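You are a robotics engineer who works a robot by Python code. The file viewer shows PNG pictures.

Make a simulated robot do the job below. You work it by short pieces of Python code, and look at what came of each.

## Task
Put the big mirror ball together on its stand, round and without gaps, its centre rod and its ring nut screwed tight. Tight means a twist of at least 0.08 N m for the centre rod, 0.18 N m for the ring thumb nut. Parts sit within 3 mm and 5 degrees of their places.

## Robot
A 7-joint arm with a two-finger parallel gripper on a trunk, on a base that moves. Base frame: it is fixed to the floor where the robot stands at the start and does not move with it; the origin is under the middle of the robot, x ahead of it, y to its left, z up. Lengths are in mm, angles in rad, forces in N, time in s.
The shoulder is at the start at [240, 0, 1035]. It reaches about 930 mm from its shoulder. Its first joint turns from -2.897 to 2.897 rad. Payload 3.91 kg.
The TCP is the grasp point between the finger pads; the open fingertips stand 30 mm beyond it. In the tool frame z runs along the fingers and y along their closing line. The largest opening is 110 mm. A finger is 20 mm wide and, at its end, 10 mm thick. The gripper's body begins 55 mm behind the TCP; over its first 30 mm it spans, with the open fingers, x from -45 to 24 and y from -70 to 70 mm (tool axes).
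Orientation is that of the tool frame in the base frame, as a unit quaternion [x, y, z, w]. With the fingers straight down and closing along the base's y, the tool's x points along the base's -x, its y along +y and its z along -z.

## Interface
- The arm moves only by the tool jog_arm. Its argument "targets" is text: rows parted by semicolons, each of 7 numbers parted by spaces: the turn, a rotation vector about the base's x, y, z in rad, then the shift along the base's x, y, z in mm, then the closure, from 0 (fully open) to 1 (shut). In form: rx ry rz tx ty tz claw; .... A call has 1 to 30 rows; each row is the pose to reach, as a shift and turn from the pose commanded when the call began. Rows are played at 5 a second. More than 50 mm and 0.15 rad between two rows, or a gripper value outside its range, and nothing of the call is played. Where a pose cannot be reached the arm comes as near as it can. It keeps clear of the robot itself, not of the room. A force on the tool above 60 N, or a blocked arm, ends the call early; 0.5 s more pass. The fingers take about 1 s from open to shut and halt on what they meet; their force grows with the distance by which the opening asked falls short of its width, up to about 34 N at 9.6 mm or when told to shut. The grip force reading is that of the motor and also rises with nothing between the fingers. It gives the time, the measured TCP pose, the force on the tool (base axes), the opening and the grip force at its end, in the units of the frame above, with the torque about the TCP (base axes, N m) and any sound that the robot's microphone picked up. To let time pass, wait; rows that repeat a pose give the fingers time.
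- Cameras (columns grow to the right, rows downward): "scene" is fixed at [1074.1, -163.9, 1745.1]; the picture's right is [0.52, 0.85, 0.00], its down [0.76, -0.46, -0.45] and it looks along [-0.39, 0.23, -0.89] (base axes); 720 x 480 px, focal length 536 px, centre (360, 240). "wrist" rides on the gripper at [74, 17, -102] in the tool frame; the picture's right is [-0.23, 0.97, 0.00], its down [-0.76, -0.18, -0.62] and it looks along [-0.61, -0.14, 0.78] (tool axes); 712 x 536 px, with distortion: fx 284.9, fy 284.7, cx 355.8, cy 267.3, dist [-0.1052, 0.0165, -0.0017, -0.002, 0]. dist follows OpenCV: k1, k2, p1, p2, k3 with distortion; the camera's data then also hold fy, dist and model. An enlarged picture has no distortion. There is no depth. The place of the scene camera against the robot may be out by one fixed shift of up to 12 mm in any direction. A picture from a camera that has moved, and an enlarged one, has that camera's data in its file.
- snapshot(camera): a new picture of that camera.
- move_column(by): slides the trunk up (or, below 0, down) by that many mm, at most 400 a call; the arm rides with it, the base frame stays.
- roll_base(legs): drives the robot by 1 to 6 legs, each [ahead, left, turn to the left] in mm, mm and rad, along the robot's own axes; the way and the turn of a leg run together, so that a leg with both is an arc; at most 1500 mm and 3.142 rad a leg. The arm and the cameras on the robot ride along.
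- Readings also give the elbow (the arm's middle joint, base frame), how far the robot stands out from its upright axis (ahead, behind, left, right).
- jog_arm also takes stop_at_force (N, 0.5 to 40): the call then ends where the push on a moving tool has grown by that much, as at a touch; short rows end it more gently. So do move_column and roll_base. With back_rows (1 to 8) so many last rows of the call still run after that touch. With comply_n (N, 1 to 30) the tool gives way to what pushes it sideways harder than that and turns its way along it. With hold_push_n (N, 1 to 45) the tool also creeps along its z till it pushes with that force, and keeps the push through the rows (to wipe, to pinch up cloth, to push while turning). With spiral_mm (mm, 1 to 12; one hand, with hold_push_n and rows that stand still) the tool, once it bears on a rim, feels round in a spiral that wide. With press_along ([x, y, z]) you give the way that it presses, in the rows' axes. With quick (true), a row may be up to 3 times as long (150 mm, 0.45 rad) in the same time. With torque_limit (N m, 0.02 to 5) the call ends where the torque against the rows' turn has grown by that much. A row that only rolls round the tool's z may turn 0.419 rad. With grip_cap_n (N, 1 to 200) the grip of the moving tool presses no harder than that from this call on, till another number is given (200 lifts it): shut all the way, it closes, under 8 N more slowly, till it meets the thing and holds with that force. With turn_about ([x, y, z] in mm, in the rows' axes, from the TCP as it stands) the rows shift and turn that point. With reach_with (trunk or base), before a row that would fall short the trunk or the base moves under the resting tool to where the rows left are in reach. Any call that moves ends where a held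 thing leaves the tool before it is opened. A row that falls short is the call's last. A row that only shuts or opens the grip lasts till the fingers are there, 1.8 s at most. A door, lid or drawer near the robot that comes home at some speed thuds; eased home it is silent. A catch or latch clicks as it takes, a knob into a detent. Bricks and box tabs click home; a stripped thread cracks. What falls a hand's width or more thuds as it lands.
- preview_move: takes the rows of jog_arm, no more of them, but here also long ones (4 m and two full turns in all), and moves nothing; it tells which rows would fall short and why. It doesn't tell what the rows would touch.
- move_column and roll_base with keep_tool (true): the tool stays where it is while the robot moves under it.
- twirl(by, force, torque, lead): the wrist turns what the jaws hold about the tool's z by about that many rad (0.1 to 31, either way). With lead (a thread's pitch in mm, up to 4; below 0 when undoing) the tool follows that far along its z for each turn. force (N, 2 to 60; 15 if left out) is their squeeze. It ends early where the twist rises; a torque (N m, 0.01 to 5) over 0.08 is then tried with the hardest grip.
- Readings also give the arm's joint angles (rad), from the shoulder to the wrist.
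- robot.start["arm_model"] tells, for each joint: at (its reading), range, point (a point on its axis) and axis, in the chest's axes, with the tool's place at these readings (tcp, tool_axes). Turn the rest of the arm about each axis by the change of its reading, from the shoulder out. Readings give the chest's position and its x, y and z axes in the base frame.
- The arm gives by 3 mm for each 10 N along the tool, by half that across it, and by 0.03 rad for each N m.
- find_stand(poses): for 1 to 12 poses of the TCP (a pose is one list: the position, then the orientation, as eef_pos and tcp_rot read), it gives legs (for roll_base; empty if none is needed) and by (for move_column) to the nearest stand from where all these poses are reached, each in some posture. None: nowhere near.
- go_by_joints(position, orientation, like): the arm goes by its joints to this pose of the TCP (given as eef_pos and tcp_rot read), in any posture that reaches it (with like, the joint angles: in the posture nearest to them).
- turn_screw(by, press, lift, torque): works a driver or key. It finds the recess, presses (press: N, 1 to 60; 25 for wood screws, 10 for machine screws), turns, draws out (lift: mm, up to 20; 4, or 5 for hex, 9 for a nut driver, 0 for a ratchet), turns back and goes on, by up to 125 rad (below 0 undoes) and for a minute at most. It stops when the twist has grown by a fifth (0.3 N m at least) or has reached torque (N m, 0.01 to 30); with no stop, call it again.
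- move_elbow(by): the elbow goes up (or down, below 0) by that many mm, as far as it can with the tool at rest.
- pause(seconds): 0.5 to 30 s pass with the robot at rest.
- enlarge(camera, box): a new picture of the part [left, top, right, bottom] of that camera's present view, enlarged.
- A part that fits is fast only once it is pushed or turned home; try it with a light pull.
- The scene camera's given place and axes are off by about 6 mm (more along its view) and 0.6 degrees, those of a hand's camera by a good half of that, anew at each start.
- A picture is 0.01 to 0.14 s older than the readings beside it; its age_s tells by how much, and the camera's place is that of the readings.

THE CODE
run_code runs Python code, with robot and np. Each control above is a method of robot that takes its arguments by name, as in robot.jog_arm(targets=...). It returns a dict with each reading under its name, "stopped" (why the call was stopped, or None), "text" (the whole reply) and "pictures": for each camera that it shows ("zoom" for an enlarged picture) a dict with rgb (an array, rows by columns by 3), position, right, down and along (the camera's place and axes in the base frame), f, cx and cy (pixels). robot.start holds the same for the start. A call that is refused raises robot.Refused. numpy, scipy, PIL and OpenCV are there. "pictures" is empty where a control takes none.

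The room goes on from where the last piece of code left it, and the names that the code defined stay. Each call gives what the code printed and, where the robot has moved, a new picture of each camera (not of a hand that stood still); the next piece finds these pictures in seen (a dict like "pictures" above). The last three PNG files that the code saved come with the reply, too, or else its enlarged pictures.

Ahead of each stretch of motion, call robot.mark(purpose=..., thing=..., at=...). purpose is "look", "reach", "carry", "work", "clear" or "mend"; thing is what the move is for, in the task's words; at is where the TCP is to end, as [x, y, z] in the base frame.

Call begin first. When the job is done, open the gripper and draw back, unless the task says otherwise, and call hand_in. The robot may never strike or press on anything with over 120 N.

Request:
begin()

```text
The code runs in /workdir/runs/start0.
time: 0.0
eef_pos: [501.3, -194.6, 1125.0]
tcp_rot: [0.0, 1.0, 0.0, 0.0]
wrist_force: [-0.5, 0.1, -0.8]
moment: [-0.02, -0.01, 0.0]
gripper_width: 110.1
grip_force: 0.1
joint angles: [-0.45, 1.871, 0.885, 2.033, 0.944, 1.991, 1.312]
elbow: [554.0, 122.5, 1164.3]
trunk travel left (down, up): [-550.0, 132.0]
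robot x, y, heading: [-2.7, -0.8, -0.003]
stands out: [627.0, 340.0, 340.0, 340.0]
chest position: [140.0, -0.3, 1035.8]
chest axes: [[1.0, 0.0, 0.0], [0.0, 1.0, 0.0], [0.0, 0.0, 1.0]]
at 0 s; pictures: scene, wrist
```

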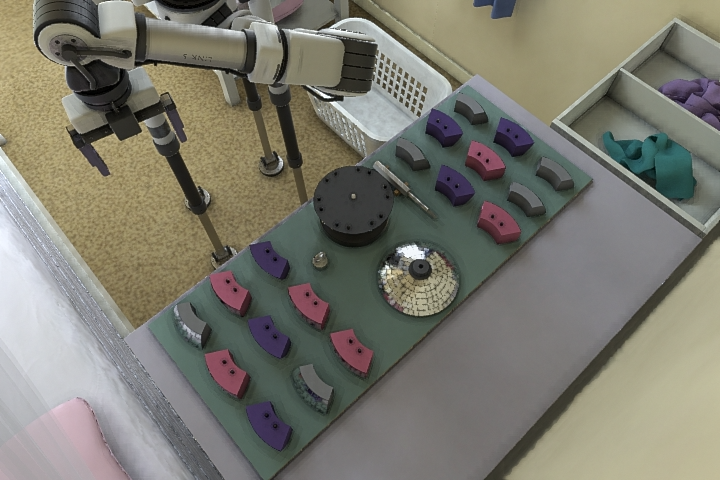

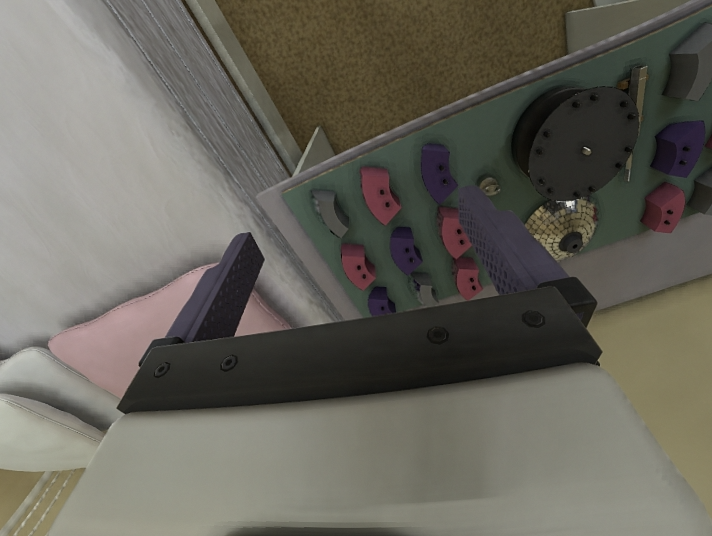

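```python
import numpy as np, cv2
from PIL import Image
print(robot.start.keys())
print(robot.start['text'])
print(robot.start['arm_model'])
for k,p in robot.start['pictures'].items():
    print(k,{a:b for a,b in p.items() if a!='rgb'})
def zoom(cam,box,name):
    r=robot.enlarge(camera=cam,box=box)
    p=r['pictures']['zoom']
    Image.fromarray(p['rgb']).save(name+'.png')
    return p
z1=zoom('scene',[290,140,470,290],'z1')
z2=zoom('scene',[160,230,390,460],'z2')
z3=zoom('scene',[380,80,600,260],'z3')
print(z1['rgb'].shape,{a:b for a,b in z1.items() if a!='rgb'})
```

```text
dict_keys(['stopped', 'text', 'time', 'eef_pos', 'tcp_rot', 'wrist_force', 'moment', 'gripper_width', 'grip_force', 'joint angles', 'elbow', 'trunk travel left (down, up)', 'robot x, y, heading', 'stands out', 'chest position', 'chest axes', 'pictures', 'arm_model'])
time: 0.0
eef_pos: [501.3, -194.6, 1125.0]
tcp_rot: [0.0, 1.0, 0.0, 0.0]
wrist_force: [-0.5, 0.1, -0.8]
moment: [-0.02, -0.01, 0.0]
gripper_width: 110.1
grip_force: 0.1
joint angles: [-0.45, 1.871, 0.885, 2.033, 0.944, 1.991, 1.312]
elbow: [554.0, 122.5, 1164.3]
trunk travel left (down, up): [-550.0, 132.0]
robot x, y, heading: [-2.7, -0.8, -0.003]
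stands out: [627.0, 340.0, 340.0, 340.0]
chest position: [140.0, -0.3, 1035.8]
chest axes: [[1.0, 0.0, 0.0], [0.0, 1.0, 0.0], [0.0, 0.0, 1.0]]
{'at': [-0.45029, 1.87117, 0.88488, 2.03331, 0.94475, 1.99229, 1.31266], 'range': [[-2.86234, 2.86234], [-1.15192, 2.16421], [-2.56563, 2.56563], [0.03491, 2.56563], [-2.86234, 2.86234], [-2.00713, 2.00713], [-3.00197, 3.00197]], 'point': [[100.0, 0.0, 100.0], [100.0, 0.0, 0.0], [192.9, 44.9, 32.0], [415.5, 122.2, 127.9], [418.5, 21.5, 193.9], [361.4, -194.4, 294.1], [361.4, -194.5, 224.1]], 'axis': [[0.0, 0.0, -1.0], [0.4352, -0.9003, 0.0], [0.86, 0.4157, 0.2959], [0.4818, -0.4706, -0.7392], [-0.2333, -0.882, 0.4095], [0.9668, -0.2556, 0.0001], [0.0, -0.0005, -1.0]], 'slides': [False, False, False, False, False, False, False], 'tcp': [361.4, -194.5, 89.1], 'tool_axes': [[-1.0, 0.0003, 0.0], [0.0003, 1.0, -0.0005], [0.0, -0.0005, -1.0]]}
scene {'position': array([1074.1, -163.9, 1745.1]), 'right': array([0.5197, 0.8544, 0.    ]), 'down': array([ 0.7621, -0.4636, -0.4519]), 'along': array([-0.3861,  0.2348, -0.8921]), 'f': 536.5, 'cx': 360.0, 'cy': 240.0, 'age_s': 0.044}
wrist {'position': array([ 428.1, -176.6, 1225.7]), 'right': array([ 0.2266,  0.974 , -0.    ]), 'down': array([ 0.7621, -0.1773,  0.6227]), 'along': array([ 0.6065, -0.1412, -0.7825]), 'f': 284.9, 'cx': 355.8, 'cy': 267.3, 'fy': 284.7, 'dist': array([-0.1052,  0.0165, -0.0017, -0.002 ,  0.    ]), 'model': 'radial', 'age_s': 0.03}
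(480, 720, 3) {'position': array([1074.1, -163.9, 1745.1]), 'right': array([0.5197, 0.8544, 0.    ]), 'down': array([ 0.7621, -0.4636, -0.4519]), 'along': array([-0.3861,  0.2348, -0.8921]), 'f': 1716.7, 'cx': 296.0, 'cy': 320.0, 'age_s': 0.044}
at 0 s; pictures: z1.png, z2.png, z3.png
```

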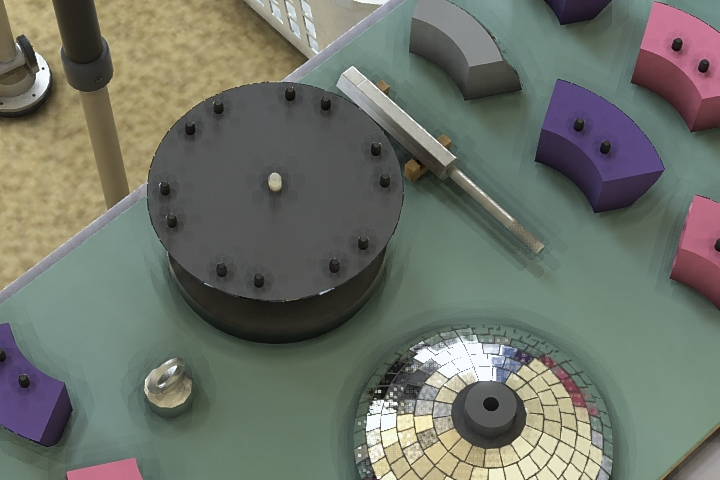

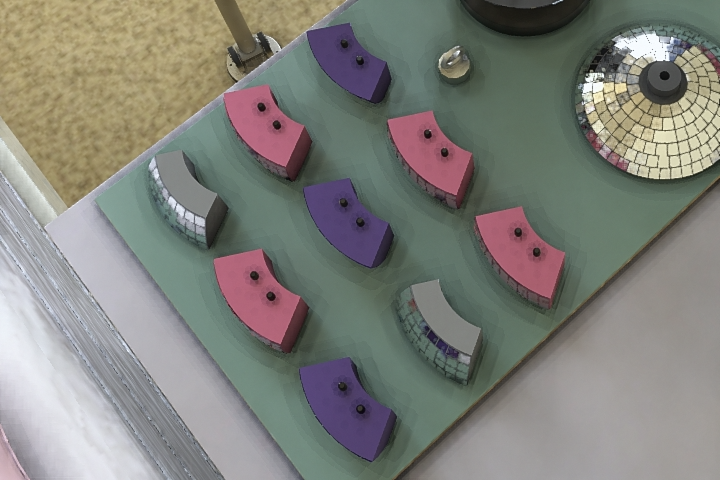

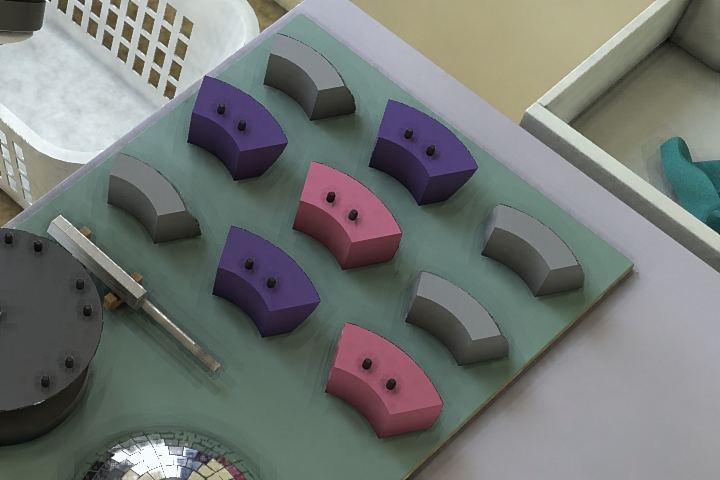

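```python
z4=zoom('scene',[360,150,450,230],'z4')
z5=zoom('scene',[290,225,380,285],'z5')
z6=zoom('wrist',[470,50,680,270],'z6')
```

```text
at 0 s; pictures: z4.png, z5.png, z6.png
```

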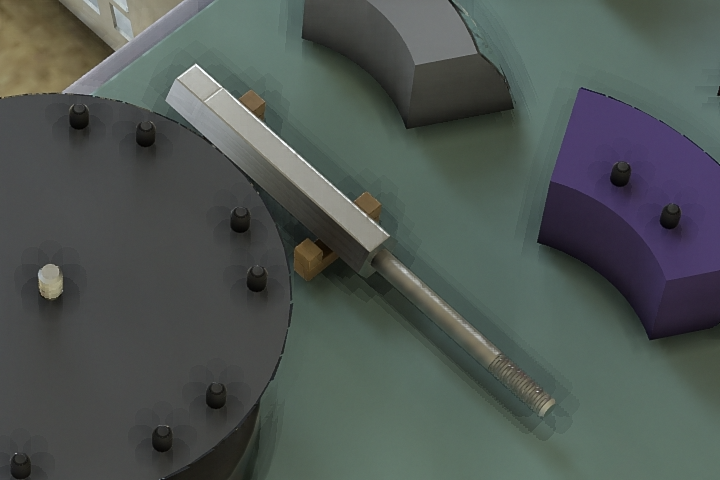

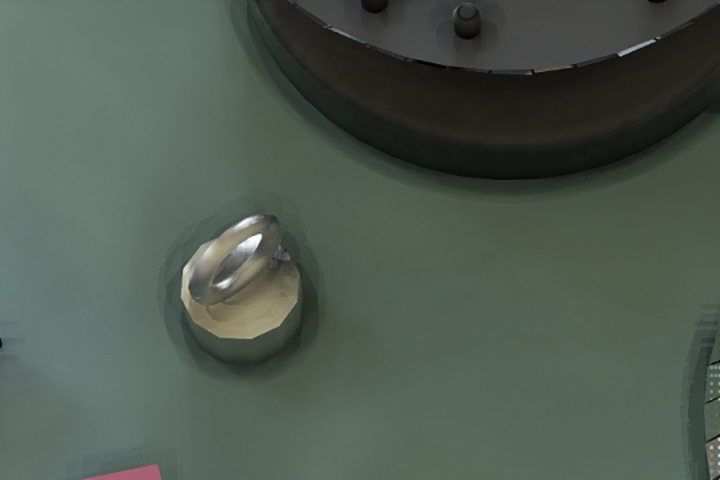

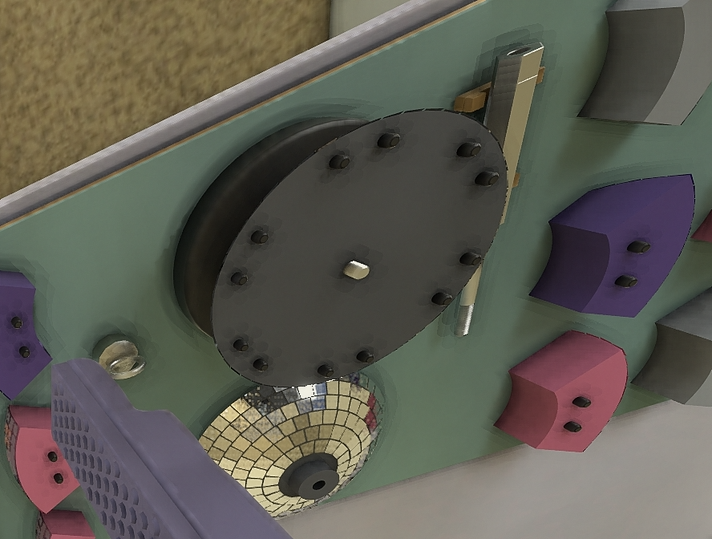

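```python
z7=zoom('wrist',[290,120,510,320],'z7')
z8=zoom('scene',[360,230,480,325],'z8')
z9=zoom('wrist',[590,10,712,240],'z9')
```

```text
at 0 s; pictures: z7.png, z8.png, z9.png
```

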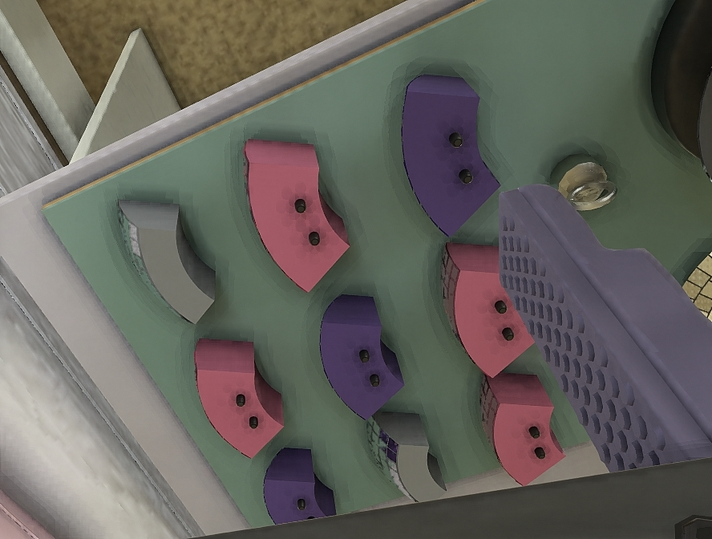

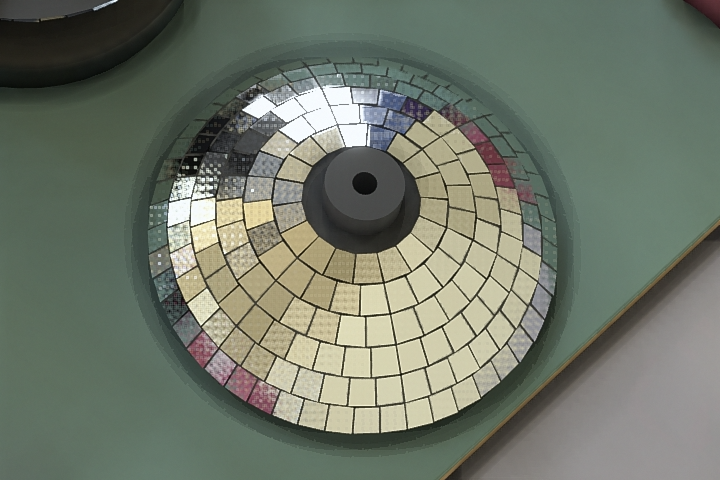

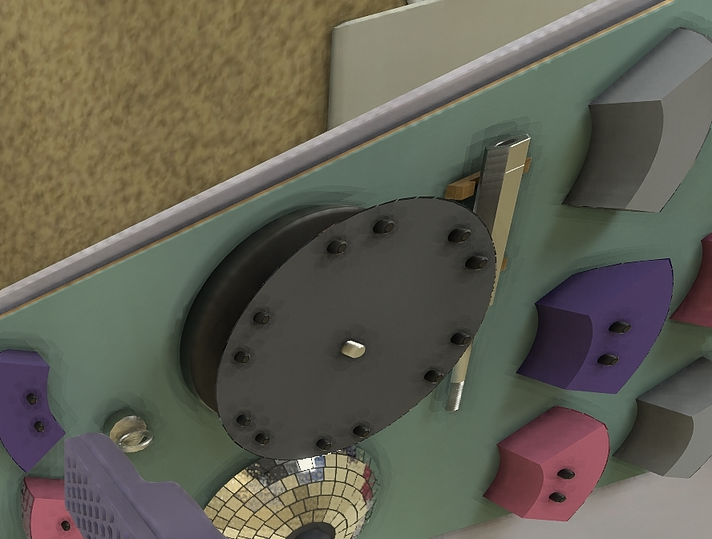

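```python
from scipy.spatial.transform import Rotation as Rot
from scipy.optimize import least_squares
def meta(p): return {a:b for a,b in p.items() if a!='rgb'}
for z in (z4,z6,z7,z9): print(z['rgb'].shape,meta(z))
def camR(p):
    R=np.array([p['right'],p['down'],p['along']],float)
    u,s,vt=np.linalg.svd(R); return u@vt
def ray(p,uv):
    uv=np.array(uv,float)
    fy=p.get('fy',p['f'])
    if 'dist' in p and p['dist'] is not None:
        K=np.array([[p['f'],0,p['cx']],[0,fy,p['cy']],[0,0,1]])
        n=cv2.undistortPointsIter(uv.reshape(1,1,2),K,np.array(p['dist'],float),None,None,(3,50,1e-9)).ravel()
    else: n=np.array([(uv[0]-p['cx'])/p['f'],(uv[1]-p['cy'])/fy])
    d=camR(p).T@np.array([n[0],n[1],1.]); return np.array(p['position'],float),d/np.linalg.norm(d)
def atz(p,uv,z):
    o,d=ray(p,uv); return o+d*(z-o[2])/d[2]
def tri(obs):
    A=np.zeros((3,3));b=np.zeros(3);rs=[ray(p,uv) for p,uv in obs]
    for o,d in rs:
        M=np.eye(3)-np.outer(d,d);A+=M;b+=M@o
    x=np.linalg.solve(A,b)
    return x,[float(np.linalg.norm(np.cross(x-o,d))) for o,d in rs]
def proj(p,X):
    X=np.atleast_2d(np.array(X,float)); c=(X-p['position'])@camR(p).T
    n=c[:,:2]/c[:,2:]
    if 'dist' in p and p['dist'] is not None:
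        k1,k2,p1,p2,k3=p['dist']; x,y=n.T; r2=x*x+y*y; g=1+k1*r2+k2*r2**2+k3*r2**3
        n=np.stack([x*g+2*p1*x*y+p2*(r2+2*x*x), y*g+p1*(r2+2*y*y)+2*p2*x*y],1)
    return n*[p['f'],p.get('fy',p['f'])]+[p['cx'],p['cy']]
np.set_printoptions(precision=2,suppress=True,linewidth=160)
print('stud',tri([(z1,(275,177)),(z6,(363,271))]))
print('cap',tri([(z8,(365,183)),(z6,(319,485))]))
print('rod tip',tri([(z4,(548,407)),(z6,(463,333))]))
print('purple pin',tri([(z4,(621,168)),(z6,(646,246))]),tri([(z4,(671,210)),(z6,(633,281))]))
print('mat corner',tri([(z2,(95,200)),(z7,(44,207))]))
```

```text
(480, 720, 3) {'position': array([1074.1, -163.9, 1745.1]), 'right': array([0.5197, 0.8544, 0.    ]), 'down': array([ 0.7621, -0.4636, -0.4519]), 'along': array([-0.3861,  0.2348, -0.8921]), 'f': 3218.8, 'cx': 90.0, 'cy': 540.0, 'age_s': 0.044}
(539, 712, 3) {'position': array([ 428.1, -176.6, 1225.7]), 'right': array([ 0.2266,  0.974 , -0.    ]), 'down': array([ 0.7621, -0.1773,  0.6227]), 'along': array([ 0.6065, -0.1412, -0.7825]), 'f': 582.7, 'cx': -162.8, 'cy': 530.2, 'age_s': 0.03}
(539, 712, 3) {'position': array([ 428.1, -176.6, 1225.7]), 'right': array([ 0.2266,  0.974 , -0.    ]), 'down': array([ 0.7621, -0.1773,  0.6227]), 'along': array([ 0.6065, -0.1412, -0.7825]), 'f': 725.6, 'cx': 232.5, 'cy': 398.6, 'age_s': 0.03}
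(539, 712, 3) {'position': array([ 428.1, -176.6, 1225.7]), 'right': array([ 0.2266,  0.974 , -0.    ]), 'down': array([ 0.7621, -0.1773,  0.6227]), 'along': array([ 0.6065, -0.1412, -0.7825]), 'f': 551.1, 'cx': -137.9, 'cy': 595.2, 'age_s': 0.03}
stud (array([595.78, 112.43, 849.59]), [0.7377079317681238, 0.7377079317680731])
cap (array([782.04, 148.49, 825.49]), [1.2613263765331404, 1.2613263765333336])
rod tip (array([693.43, 252.77, 780.95]), [2.158537601179981, 2.1585376011798236])
purple pin (array([639.25, 317.14, 809.22]), [2.7035906552432296, 2.7035906552430387]) (array([662.54, 321.48, 809.73]), [2.6297506790379024, 2.6297506790377922])
mat corner (array([ 596.67, -344.6 ,  765.14]), [0.9138713088784061, 0.9138713088783949])
at 0 s; pictures: none, as the robot has not moved
```

```python
def mosaic(cam,l,t,nx,ny):
    W,H=(120,80)
    M=np.zeros((ny*480,nx*720,3),np.uint8); info=[]
    for j in range(ny):
        for i in range(nx):
            p=robot.enlarge(camera=cam,box=[l+i*W,t+j*H,l+(i+1)*W,t+(j+1)*H])['pictures']['zoom']
            M[j*480:(j+1)*480,i*720:(i+1)*720]=p['rgb']; info.append((p['f'],p['cx']+i*720,p['cy']+j*480))
    q=dict(meta(p)); q['f'],q['cx'],q['cy']=info[0]; q['rgb']=M
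    return q,info
S0,info=mosaic('scene',130,80,4,5)
print(np.array(info))
Image.fromarray(S0['rgb']).save('S0.png')
def crop(p,box,name,scale=1,marks=None):
    l,t,r,b=box
    im=p['rgb'][t:b,l:r].copy()
    if scale!=1: im=cv2.resize(im,None,fx=scale,fy=scale,interpolation=cv2.INTER_CUBIC)
    if marks is not None:
        for u,v in marks:
            cv2.circle(im,(int(round((u-l+.5)*scale-.5)),int(round((v-t+.5)*scale-.5))),2,(255,255,0),-1)
    Image.fromarray(im).save(name+'.png')
crop(S0,(1050,450,1650,1050),'c1',1.6)
```

```text
[[3218.8 1380.   960. ]
 [3218.8 1380.   960. ]
 [3218.8 1380.   960. ]
 [3218.8 1380.   960. ]
 [3218.8 1380.   960. ]
 [3218.8 1380.   960. ]
 [3218.8 1380.   960. ]
 [3218.8 1380.   960. ]
 [3218.8 1380.   960. ]
 [3218.8 1380.   960. ]
 [3218.8 1380.   960. ]
 [3218.8 1380.   960. ]
 [3218.8 1380.   960. ]
 [3218.8 1380.   960. ]
 [3218.8 1380.   960. ]
 [3218.8 1380.   960. ]
 [3218.8 1380.   960. ]
 [3218.8 1380.   960. ]
 [3218.8 1380.   960. ]
 [3218.8 1380.   960. ]]
at 0 s; pictures: c1.png
```

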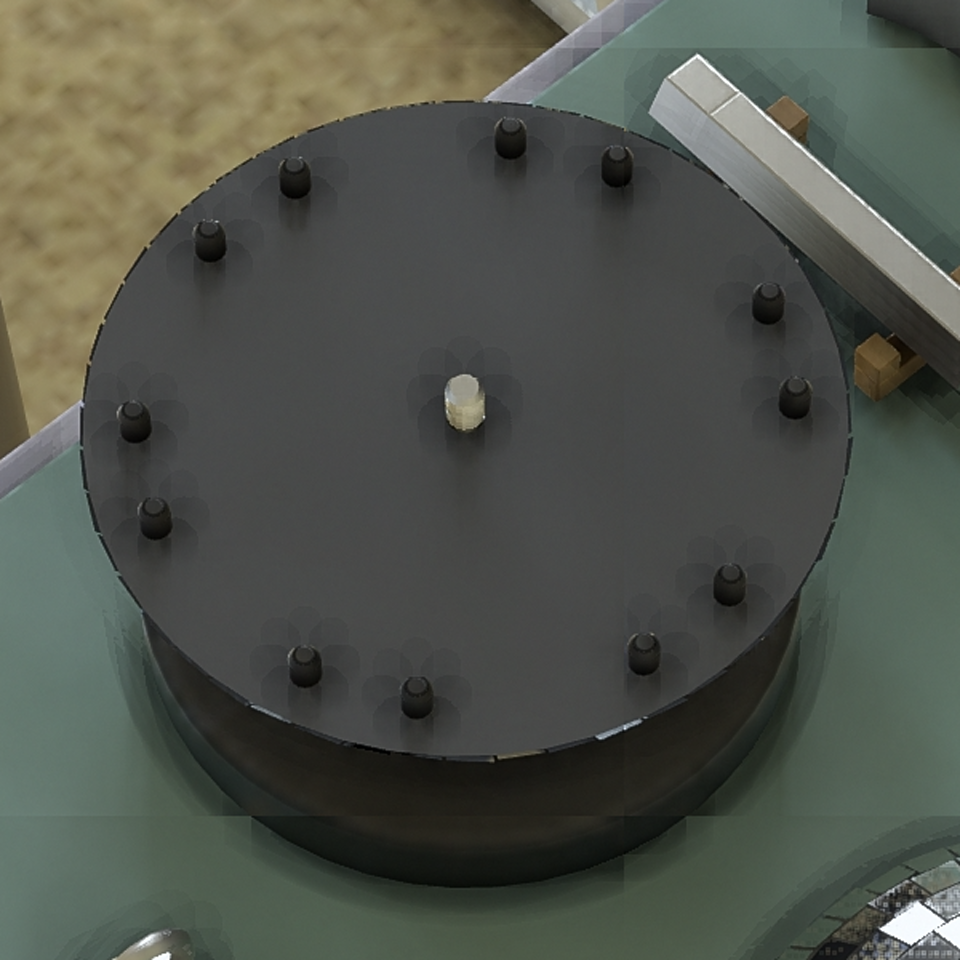

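```python
crop(S0,(200,900,1200,1700),'c1',1.2)
crop(S0,(400,1500,1500,2300),'c2',1.2)
crop(S0,(1550,50,2750,1050),'c3',1.1)
```

```text
at 0 s; pictures: c1.png, c2.png, c3.png
```

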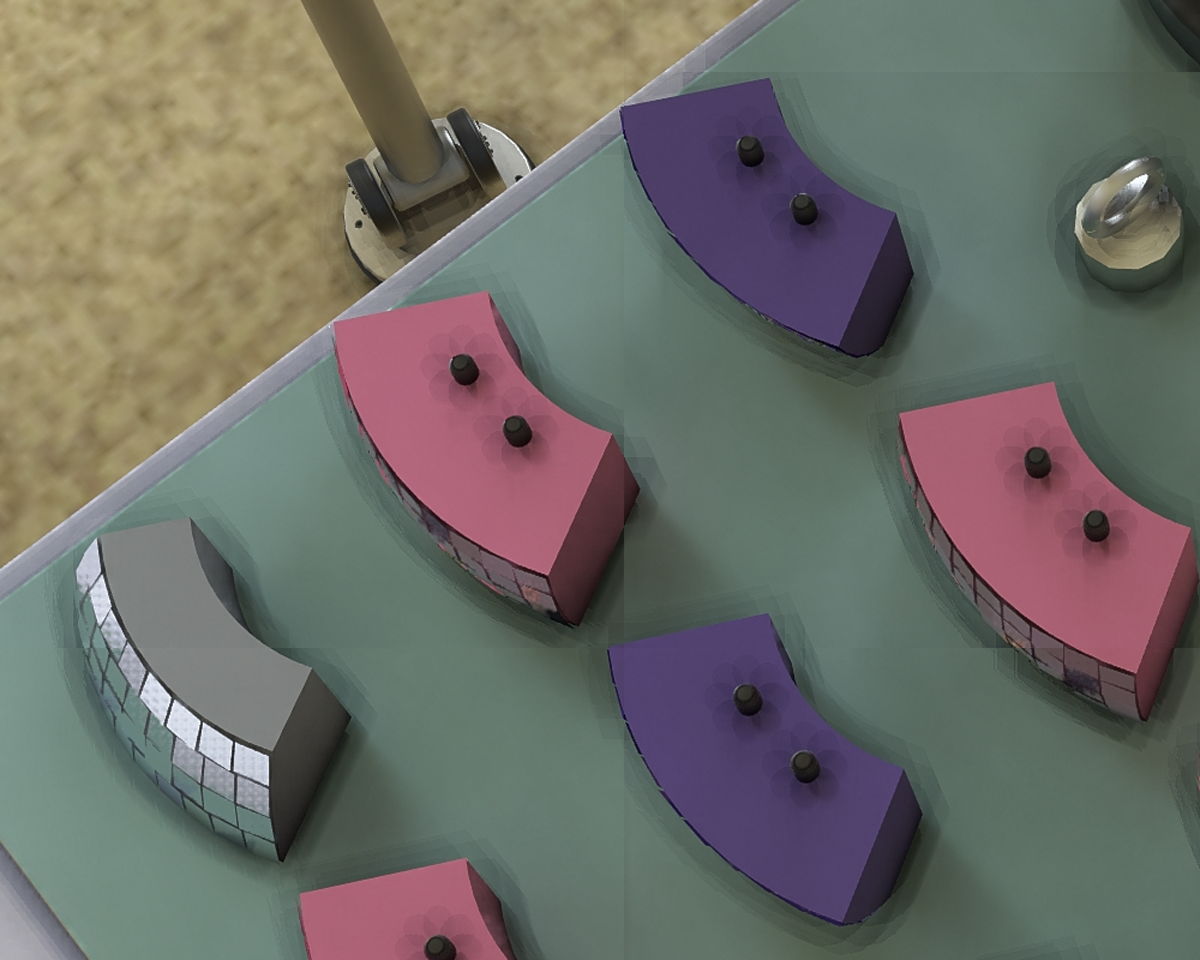

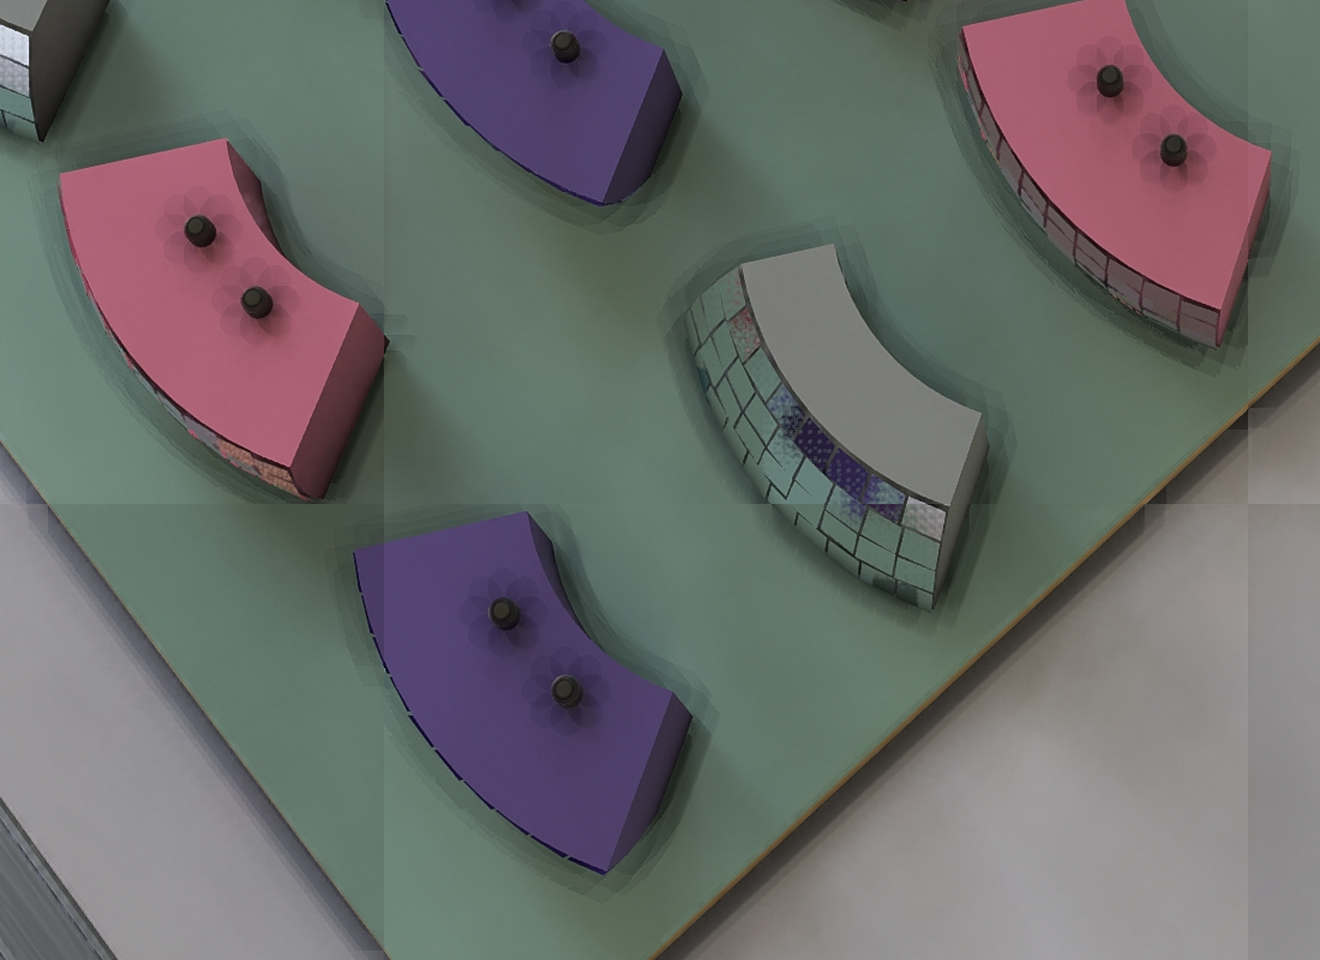

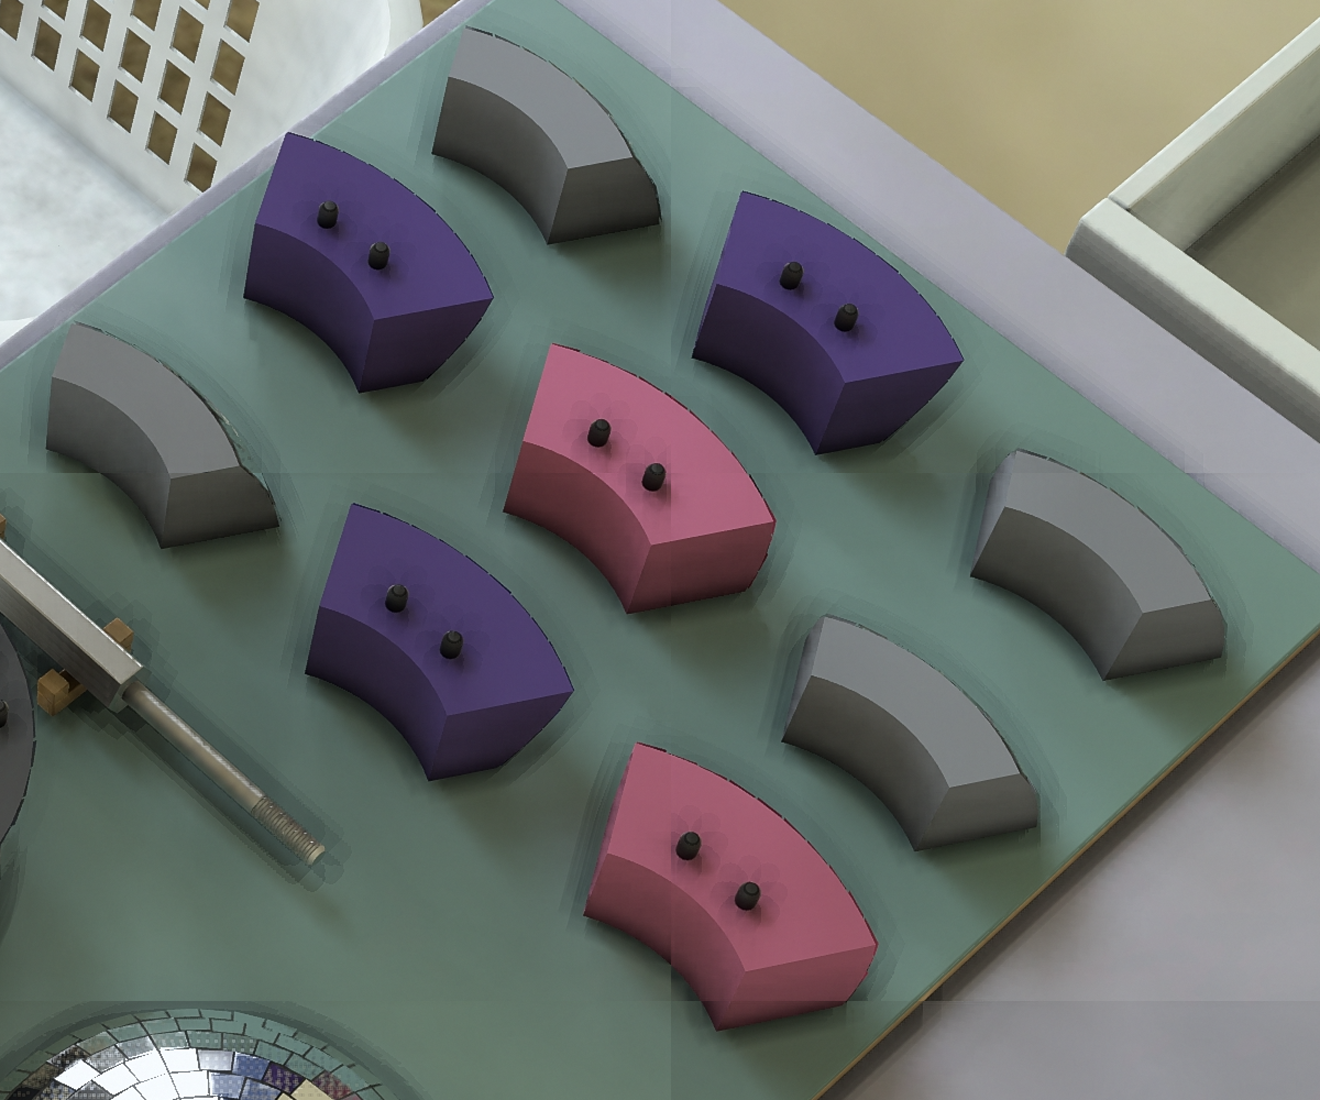

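```python
def c3(u,v): return (1550+u/1.1,50+v/1.1)
def c1(u,v): return (200+u/1.2,900+v/1.2)
def c2(u,v): return (400+u/1.2,1500+v/1.2)
# keys: i/o inner/outer, t/b top/bottom, +/- side (counter-clockwise positive), p pin
raw={
'G1':(c3,{'it+':(449,77),'ot+':(467,26),'it-':(568,170),'ot-':(631,157),'ib+':(432,153),'ib-':(549,244),'ob-':(661,223)}),
'P1':(c3,{'it+':(256,223),'ot+':(287,132),'it-':(374,320),'ot-':(494,297),'ib+':(244,297),'ib-':(360,392),'ob-':(424,380),'p+':(329,207),'p-':(381,248)}),
'P2':(c3,{'it+':(715,284),'ot+':(743,191),'it-':(845,383),'ot-':(963,360),'ib+':(692,357),'ib-':(817,455),'ob-':(882,442),'p+':(794,268),'p-':(849,310)}),
'K1':(c3,{'it+':(523,441),'ot+':(553,344),'it-':(651,545),'ot-':(775,521),'ib+':(503,511),'ib-':(628,613),'ob-':(748,589),'p+':(601,425),'p-':(656,469)}),
'G2':(c3,{'it+':(52,377),'ot+':(76,322),'it-':(171,479),'ot-':(238,466),'ib+':(46,449),'ib-':(162,548),'ob-':(279,526)}),
'P3':(c3,{'it+':(319,606),'ot+':(353,503),'it-':(446,716),'ot-':(574,690),'ib+':(305,673),'ib-':(430,780),'ob-':(498,767),'p+':(398,591),'p-':(453,638)}),
'G3':(c3,{'it+':(1003,506),'ot+':(1018,450),'it-':(1143,613),'ot-':(1210,599),'ib+':(971,576),'ib-':(1105,680),'ob-':(1222,657)}),
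'G4':(c3,{'it+':(812,674),'ot+':(827,615),'it-':(949,788),'ot-':(1019,774),'ib+':(781,741),'ib-':(917,851),'ob-':(1037,827)}),
'K2':(c3,{'it+':(607,854),'ot+':(638,743),'it-':(745,971),'ot-':(877,944),'ib+':(584,914),'ib-':(718,1030),'ob-':(845,1003),'p+':(690,839),'p-':(751,888)}),
'P4':(c1,{'it-':(770,78),'ot-':(620,108),'it+':(896,213),'ot+':(838,347),'ib+':(913,273),'p-':(749,144),'p+':(803,202)}),
'K3':(c1,{'it-':(489,292),'ot-':(333,323),'it+':(612,434),'ot+':(549,576),'ib+':(639,489),'ob+':(575,626),'p-':(463,362),'p+':(516,424)}),
'K4':(c1,{'it-':(1054,382),'ot-':(899,413),'it+':(1190,528),'ot+':(1137,675),'ob+':(1146,721),'p-':(1037,455),'p+':(1096,519)}),
'G5':(c1,{'it-':(190,518),'ot-':(98,537),'it+':(311,669),'ot+':(272,753),'ib+':(351,717),'ob+':(282,862)}),
'P5':(c1,{'it-':(768,614),'ot-':(608,648),'it+':(904,769),'ot+':(843,925),'ib+':(922,813),'p-':(747,693),'p+':(805,761)}),
'K5':(c2,{'it-':(226,139),'ot-':(60,174),'it+':(359,304),'ot+':(290,468),'ib+':(389,342),'ob+':(322,500),'p-':(198,226),'p+':(255,297)}),
'P6':(c2,{'it-':(527,512),'ot-':(353,551),'it+':(673,692),'ot+':(606,874),'ib+':(692,716),'p-':(503,608),'p+':(566,687)}),
'G6':(c2,{'it-':(834,244),'ot-':(738,265),'it+':(981,413),'ot+':(948,510),'ib+':(988,451),'ob+':(934,609)}),
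'K6':(c2,{'ot-':(961,27),'it+':(1271,151),'ot+':(1220,311),'ob+':(1219,346),'p-':(1110,74),'p+':(1174,144)}),
}
segobs={k:{n:f(*uv) for n,uv in d.items()} for k,(f,d) in raw.items()}
names=list(segobs)
def cb(u,v): return (1050+u/1.6,450+v/1.6)
basepins=[cb(*q) for q in [(510,124),(617,151),(769,289),(796,383),(731,570),(645,639),(417,684),(304,652),(154,504),(133,407),(208,226),(294,163)]]
studtop=cb(464,387)
gk=['ri','half','hP','hK','hG','roPb','roPt','roKb','roKt','roGb','roGt','rpP','apP','rpK','apK','hp']
g0=dict(ri=50,half=.52,hP=40,hK=40,hG=40,roPb=75,roPt=95,roKb=95,roKt=95,roGb=95,roGt=75,rpP=64,apP=.17,rpK=64,apK=.17,hp=8)
def local(t,n,g):
    s=1 if n[-1]=='+' else -1
    if n[0]=='p':
        r=g['rp'+t];a=s*g['ap'+t];z=g['h'+t]+g['hp']
    else:
        r=g['ri'] if n[0]=='i' else g['ro'+t+n[1]]; a=s*g['half']; z=g['h'+t] if n[1]=='t' else 0
    return np.array([r*np.cos(a),r*np.sin(a),z])
def Rz(a): return np.array([[np.cos(a),-np.sin(a),0],[np.sin(a),np.cos(a),0],[0,0,1]])
def adj(p,rv,dt):
    q=dict(p); R=camR(p)@Rot.from_rotvec(rv).as_matrix().T
    q['right'],q['down'],q['along']=R; q['position']=np.array(p['position'])+dt; return q
ZM=765.
x0=[g0[k] for k in gk]+[0,0]
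for k in names:
    c=atz(S0,segobs[k]['it+'],805); right=c[1]>150
    x0+=[c[0],c[1]+(-45 if right else 45),np.pi/2 if right else -np.pi/2]
def res(x):
    g=dict(zip(gk,x)); n=len(gk); cam=adj(S0,[x[n],x[n+1],0],np.zeros(3)); out=[]
    for i,k in enumerate(names):
        cx,cy,a=x[n+2+3*i:n+5+3*i]
        P=np.array([Rz(a)@local(k[0],m,g)+[cx,cy,ZM] for m in segobs[k]])
        out.append((proj(cam,P)-np.array(list(segobs[k].values()))).ravel())
    return np.concatenate(out)
s=least_squares(res,x0,loss='soft_l1'); x=s.x; g=dict(zip(gk,x)); n=len(gk)
print({k:round(v,3) for k,v in g.items()},np.degrees(x[n:n+2]),np.sqrt(np.mean(res(x)**2)))
SEG={k:x[n+2+3*i:n+5+3*i].copy() for i,k in enumerate(names)}
for k in names: print(k,SEG[k][:2],np.degrees(SEG[k][2]).round(2))
S0a=adj(S0,[x[n],x[n+1],0],np.zeros(3))
for z in (843,):
    P=np.array([atz(S0a,uv,z) for uv in basepins]); c=P.mean(0); print(c,np.linalg.norm(P-c,axis=1),np.degrees(np.arctan2(*(P-c)[:,[1,0]].T)))
```

```text
{'ri': np.float64(56.223), 'half': np.float64(0.516), 'hP': np.float64(39.115), 'hK': np.float64(38.668), 'hG': np.float64(39.199), 'roPb': np.float64(79.396), 'roPt': np.float64(97.712), 'roKb': np.float64(97.612), 'roKt': np.float64(97.643), 'roGb': np.float64(97.134), 'roGt': np.float64(79.581), 'rpP': np.float64(67.751), 'apP': np.float64(0.176), 'rpK': np.float64(67.807), 'apK': np.float64(0.176), 'hp': np.float64(7.8)} [-0.18  0.78] 0.6611805429142468
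G1 [495.69 413.5 ] 100.51
P1 [513.62 320.2 ] 100.72
P2 [615.86 436.11] 100.68
K1 [633.64 343.16] 100.76
G2 [531.39 226.59] 100.49
P3 [651.52 249.5 ] 100.62
G3 [735.87 458.78] 100.65
G4 [753.39 365.49] 100.27
K2 [771.69 272.63] 100.86
P4 [578.49 -16.87] -79.15
K3 [ 596.35 -110.19] -79.28
K4 [698.4    6.22] -79.2
G5 [ 614.33 -203.95] -79.05
P5 [716.49 -87.24] -79.0
K5 [ 734.49 -180.58] -79.25
P6 [ 854.35 -157.6 ] -79.09
G6 [836.56 -64.46] -79.16
K6 [818.21  29.05] -79.09
[578.93 111.65 843.  ] [68.27 68.44 68.25 68.37 68.47 68.45 68.57 68.41 68.28 68.4  68.62 68.47] [ 140.93  120.94   80.75   60.81   20.9     0.96  -39.    -59.14  -99.16 -119.25 -159.18 -179.16]
at 0 s; pictures: none, as the robot has not moved
```

```python
w1=zoom('wrist',[615,55,665,100],'w1')
w2=zoom('wrist',[555,80,660,200],'w2')
crop(S0,(1400,440,1900,900),'c1',2)
```

```text
at 0 s; pictures: w1.png, w2.png, c1.png
```

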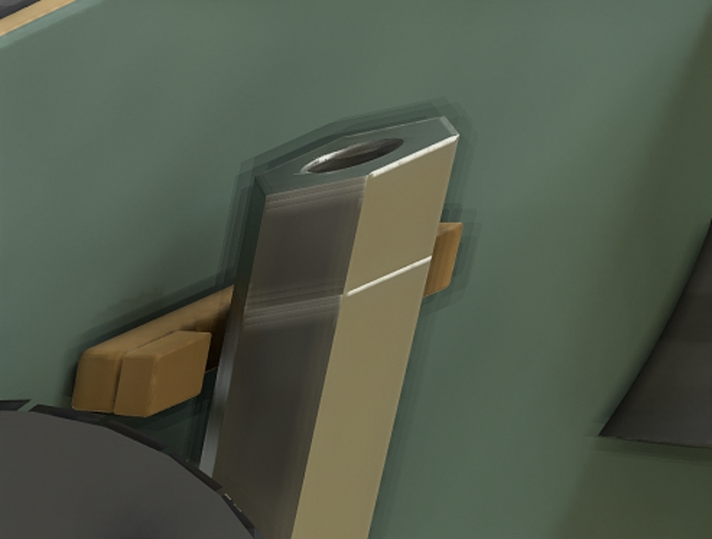

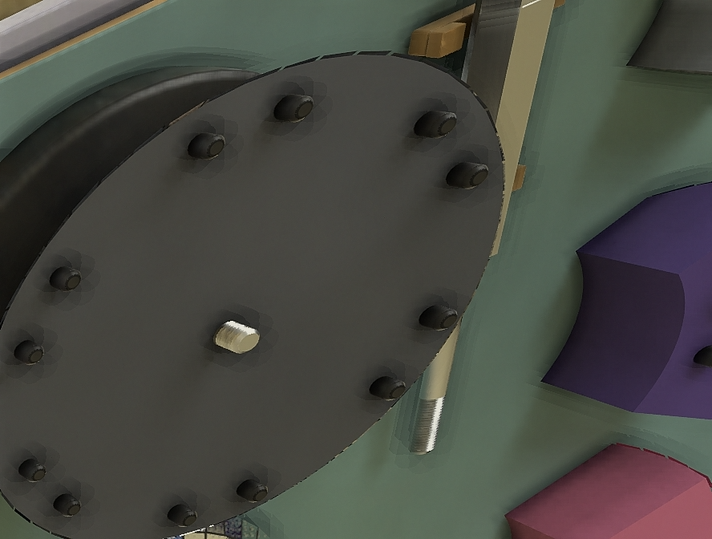

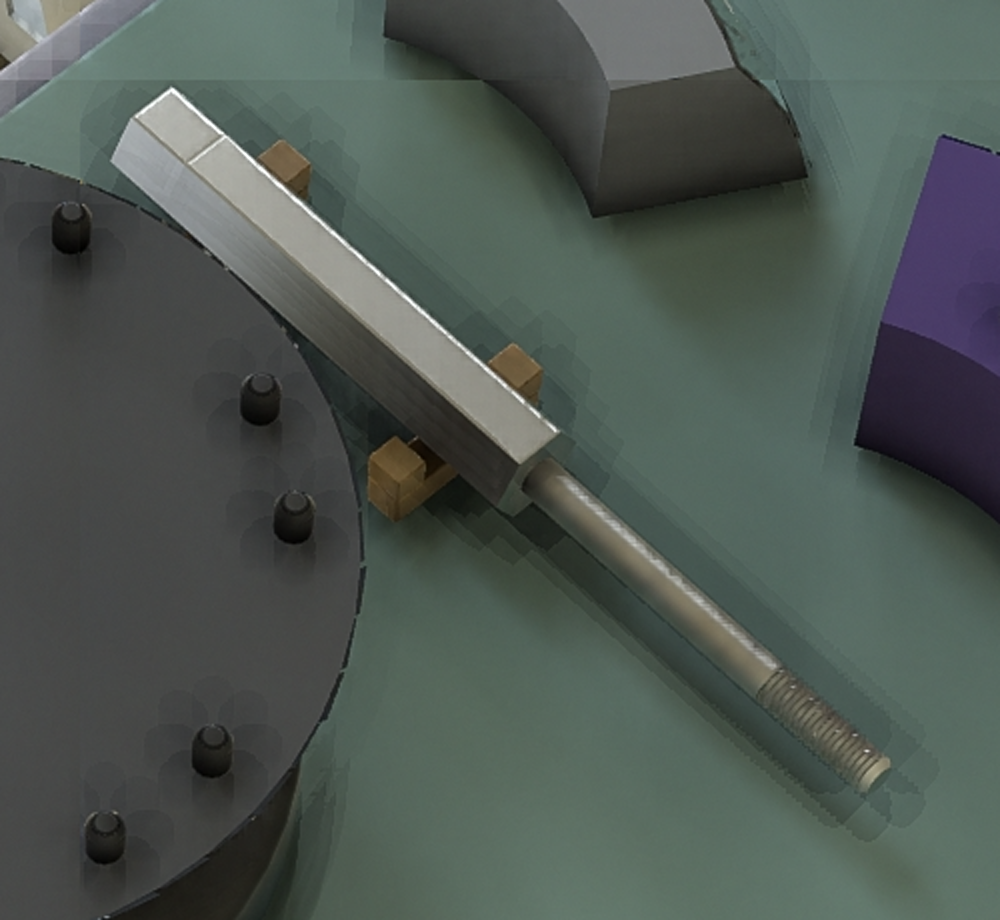

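```python
import time
from scipy.ndimage import map_coordinates, gaussian_filter
G=dict(ri=56.2,hi=.516,ho=.516,h=39.,roPb=79.4,roPt=97.7,roKb=97.7,roKt=97.7,roGb=97.7,roGt=79.4,rp=68.,ap=np.radians(10),hp=7.8,pr=3.,pt=1.8,pc=3.,rB=80.,rs=4.,hs=13.)
def pol(r,a,z): 
    r,a,z=np.broadcast_arrays(r,a,z); return np.stack([r*np.cos(a),r*np.sin(a),z],-1).astype(float)
# sample spec rows: kind, s, u, lev
def lp(t,sp,g):
    k,s,u,lev=sp.T; P=np.zeros((len(sp),3)); h=0. if t=='B' else g['h']
    for kk in np.unique(k):
        m=k==kk; S,U,L=s[m],u[m],lev[m]
        if kk==0: P[m]=pol(g['ri'],U*g['hi'],L*h)
        elif kk==1: P[m]=pol(g['ro'+t+'t'],U*g['ho'],h)
        elif kk==2:
            ro=np.where(L>0,g['ro'+t+'t'],g['ro'+t+'b'])
            P[m]=pol(g['ri'],S*g['hi'],L*h)*(1-U[:,None])+pol(ro,S*g['ho'],L*h)*U[:,None]
        elif kk==3: P[m]=pol(g['ri'],S*g['hi'],U*h)
        elif kk==4:  # pin: S index, U phi, L level
            a=(S*g['ap'] if t!='B' else np.floor(S/2)*np.pi/3+(2*(S%2)-1)*g['ap'])
            r=np.where(L==2,g['pt'],g['pr']); z=h+np.where(L==0,0,np.where(L==1,g['hp']-g['pc'],g['hp']))
            P[m]=pol(g['rp'],a,0)+pol(r,U,z)
        elif kk==5: P[m]=pol(g['rB'],U,0)
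        elif kk==6: P[m]=pol(g['rs'],U,L*g['hs'])
    return P
def T4(R,t):
    T=np.eye(4);T[:3,:3]=R;T[:3,3]=t;return T
def ap(T,P): return np.asarray(P)@T[:3,:3].T+T[:3,3]
def Txy(x,y,z,a): return T4(Rz(a),[x,y,z])
def T6(v): return T4(Rot.from_rotvec(v[:3]).as_matrix(),v[3:6])
inv=np.linalg.inv
def camT(p): return T4(camR(p).T,np.array(p['position'],float))
def pj(p,Tc,P):  # pinhole pictures only; continuous pixel coords
    c=(P-Tc[:3,3])@Tc[:3,:3]; return c[:,:2]/c[:,2:]*p['f']+[p['cx'],p['cy']]
def samples(t,To,p,Tc,g,pins=None,rim=True,n=14):
    C=ap(inv(To),Tc[:3,3]); sp=[];nr=[]
    def curve(rows):
        rows=np.array(rows,float); r2=rows.copy(); r2[:,2]+=1e-3
        d=pj(p,Tc,ap(To,lp(t,r2,g)))-pj(p,Tc,ap(To,lp(t,rows,g))); d/=np.linalg.norm(d,axis=1)[:,None]
        sp.extend(rows); nr.extend(np.stack([d[:,1],-d[:,0]],1))
    def hull(kind,s,levs,m=12):
        ph=np.linspace(0,2*np.pi,72,endpoint=False)
        rows=np.array([[kind,s,f,l] for l in levs for f in ph]); uv=pj(p,Tc,ap(To,lp(t,rows,g)))
        for a in np.linspace(0,2*np.pi,m,endpoint=False):
            d=np.array([np.cos(a),np.sin(a)]); sp.append(rows[np.argmax(uv@d)]); nr.append(d)
    if t=='B':
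        for s in (range(12) if pins is None else pins): hull(4,s,(0,1,2))
        hull(6,0,(0,1))
        if rim: curve([[5,0,a,0] for a in np.linspace(0,2*np.pi,60,endpoint=False)])
    else:
        U=np.linspace(-.92,.92,n); V=np.linspace(.1,.88,n*2//3)
        curve([[0,0,u,1] for u in U])
        if rim: curve([[1,0,u,1] for u in U])
        for s in (-1,1):
            curve([[2,s,v,1] for v in V])
            nrm=np.array([-np.sin(g['hi']),s*np.cos(g['hi']),0]); c0=pol(g['ri'],s*g['hi'],g['h']/2)
            v=(C-c0)/np.linalg.norm(C-c0)
            if v@nrm>.15:
                curve([[2,s,v_,0] for v_ in V]); curve([[3,s,v_,0] for v_ in V])
            elif v@(-pol(1,s*g['hi'],0))>.15 and v@(-pol(1,-s*g['hi'],0))>0: curve([[3,s,v_,0] for v_ in V])
            if t!='G': hull(4,s,(0,1,2))
    return np.array(sp),np.array(nr)
def prep(p):
    if 'sm' not in p: p['sm']=gaussian_filter(np.sqrt(p['rgb'].astype(np.float32))*16,(.9,.9,0))
    return p['sm']
def findedges(p,uv,nr,w,pin=None,thr=2.0):
    im=prep(p); H,W=im.shape[:2]; ts=np.arange(-w-1,w+1.01,.5); tg=np.stack([-nr[:,1],nr[:,0]],1)
    prof=0
    for o in (-1.2,0,1.2):
        Q=uv[:,None,:]+ts[None,:,None]*nr[:,None,:]+o*tg[:,None,:]-.5
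        prof=prof+np.stack([map_coordinates(im[...,c],[Q[...,1],Q[...,0]],order=1,mode='nearest') for c in range(3)],-1)/3
    d=prof[:,2:]-prof[:,:-2]; gr=np.linalg.norm(d,axis=2); tt=ts[1:-1]
    if pin is not None: gr=np.where(pin[:,None],np.maximum(d.sum(2),0)/1.7,gr)
    sc=gr*np.exp(-.5*(tt/(w*.9))**2); i=np.argmax(sc,1); ok=(i>0)&(i<len(tt)-1); i=np.clip(i,1,len(tt)-2); r=np.arange(len(i))
    a,b,c=gr[r,i-1],gr[r,i],gr[r,i+1]; off=np.clip(.5*(a-c)/np.minimum(a-2*b+c,-1e-6),-1,1)*.5
    ok&=(b>thr)&(uv[:,0]>w+3)&(uv[:,1]>w+3)&(uv[:,0]<W-w-3)&(uv[:,1]<H-w-3)
    return uv+(tt[i]+off)[:,None]*nr,ok
def measure(t,To,p,Tc,g,w,vis=None,**kw):
    sp,nr=samples(t,To,p,Tc,g,**kw); P=ap(To,lp(t,sp,g)); uv=pj(p,Tc,P)
    q,ok=findedges(p,uv,nr,w,pin=sp[:,0]==4)
    if vis is not None: ok&=vis(P)
    return dict(t=t,sp=sp[ok],nr=nr[ok],q=q[ok],p=p)
def eres(o,To,Tc,g): return ((pj(o['p'],Tc,ap(To,lp(o['t'],o['sp'],g)))-o['q'])*o['nr']).sum(1)
def overlay(p,items,name,box=None,scale=1):
    im=p['rgb'].copy(); l,t=0,0
    if box: l,t,r,b=box; im=im[t:b,l:r].copy()
    if scale!=1: im=cv2.resize(im,None,fx=scale,fy=scale,interpolation=cv2.INTER_CUBIC)
    for uv,col in items:
        for u,v in uv:
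            if abs(u)<1e4 and abs(v)<1e4: cv2.circle(im,(int(((u-l)*scale-.5)*16),int(((v-t)*scale-.5)*16)),20,col,-1,cv2.LINE_AA,4)
    if name: Image.fromarray(im).save(name+'.png')
    return im
# first: joint point fit, wrist camera taken as given
wp=[(444,123),(477,175),(447,318),(397,388),(259,490),(187,516),(71,506),(36,471),(34,354),(72,279),(213,146),(301,107)]
wobs=[(z7,'P4','p-',(458,141)),(z7,'P4','p+',(467,177)),(z7,'K3','p-',(301,208)),(z7,'K3','p+',(315,241)),(z7,'K4','p-',(502,309)),(z7,'K4','p+',(511,336)),(z7,'K5','p-',(241,403)),(z7,'K5','p+',(254,424)),(z7,'P5','p-',(365,358)),(z7,'P5','p+',(376,382)),(z7,'K6','p-',(536,434)),(z7,'K6','p+',(542,455)),(z6,'P3','p+',(646,246)),(z6,'P3','p-',(633,281)),(z6,'K2','p+',(587,402)),(z6,'K2','p-',(578,426)),(z6,'P3','it+',(550,222)),(z6,'P3','ot+',(692,174)),(z6,'P3','ot-',(634,317)),(z7,'K3','ot+',(306,293)),(z7,'K3','it+',(349,247)),(z7,'P4','it+',(501,185)),(z7,'P4','ot+',(448,238))]
pa=np.radians([130,110,70,50,10,-10,-50,-70,-110,-130,-170,170])
n=len(gk)
x1=np.r_[x,0,0,0,0,765,579,111.6,835,np.radians(10.9)]
def res2(x):
    g=dict(zip(gk,x)); e=x[-9:]; cam=adj(S0,[x[n],x[n+1],e[0]],e[1:4]); out=[];TT={}
    for i,k in enumerate(names):
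        cx,cy,a=x[n+2+3*i:n+5+3*i]; TT[k]=Txy(cx,cy,e[4],a)
        out.append((proj(cam,ap(TT[k],[local(k[0],m,g) for m in segobs[k]]))-np.array(list(segobs[k].values()))).ravel())
    B=ap(Txy(*e[5:9]),pol(g['rpP'],pa,g['hp']))
    out+= [(proj(cam,B)-basepins).ravel(),(proj(w2,B)-wp).ravel()*.7]
    for p,k,m,uv in wobs: out.append((proj(p,ap(TT[k],local(k[0],m,g)))[0]-uv)*.7)
    out.append(e[1:4]/8)
    return np.concatenate(out)
s=least_squares(res2,x1,loss='soft_l1',x_scale='jac'); x2=s.x
print({k:round(float(v),3) for k,v in zip(gk,x2)},np.degrees(x2[[n,n+1,-9]]),x2[-8:],np.sqrt(np.mean(res2(x2)**2)))
print(res2(x2)[-75:])
```

```text
{'ri': 55.459, 'half': 0.514, 'hP': 38.526, 'hK': 38.08, 'hG': 38.566, 'roPb': 78.372, 'roPt': 96.306, 'roKb': 96.188, 'roKt': 96.213, 'roGb': 95.79, 'roGt': 78.451, 'rpP': 66.863, 'apP': 0.176, 'rpK': 66.902, 'apK': 0.175, 'hp': 7.675} [-0.05  0.68  0.97] [  4.44   5.57  -6.58 774.04 591.11 105.1  847.9    0.21] 2.1328698333335607
[ 0.02  0.29  0.12 -0.42 -0.51 -0.95  0.17 -0.55 -0.59  0.24  0.55  1.48  1.56  0.85  1.64  0.69  1.47  0.81  0.29 -0.42 -0.58  0.18  0.03 -0.78  0.06 -0.44
 -0.66  0.33  0.05  0.98 -0.25 -0.01 -0.26 -0.12  0.33 -0.1  -0.8   0.01  0.05  0.34  0.11  1.28  0.26  0.84  0.02  1.24  0.27  0.42  0.07  0.3  -2.06 -0.03
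 -1.94 -0.2  -0.85 -0.04 -0.89  0.59 38.07  6.68 -2.55 -1.72 -0.64 -1.49  0.91 -0.93 -0.07 -1.19 -0.95 -0.33  0.58 -1.07  0.55  0.7  -0.82]
at 0 s; pictures: none, as the robot has not moved
```

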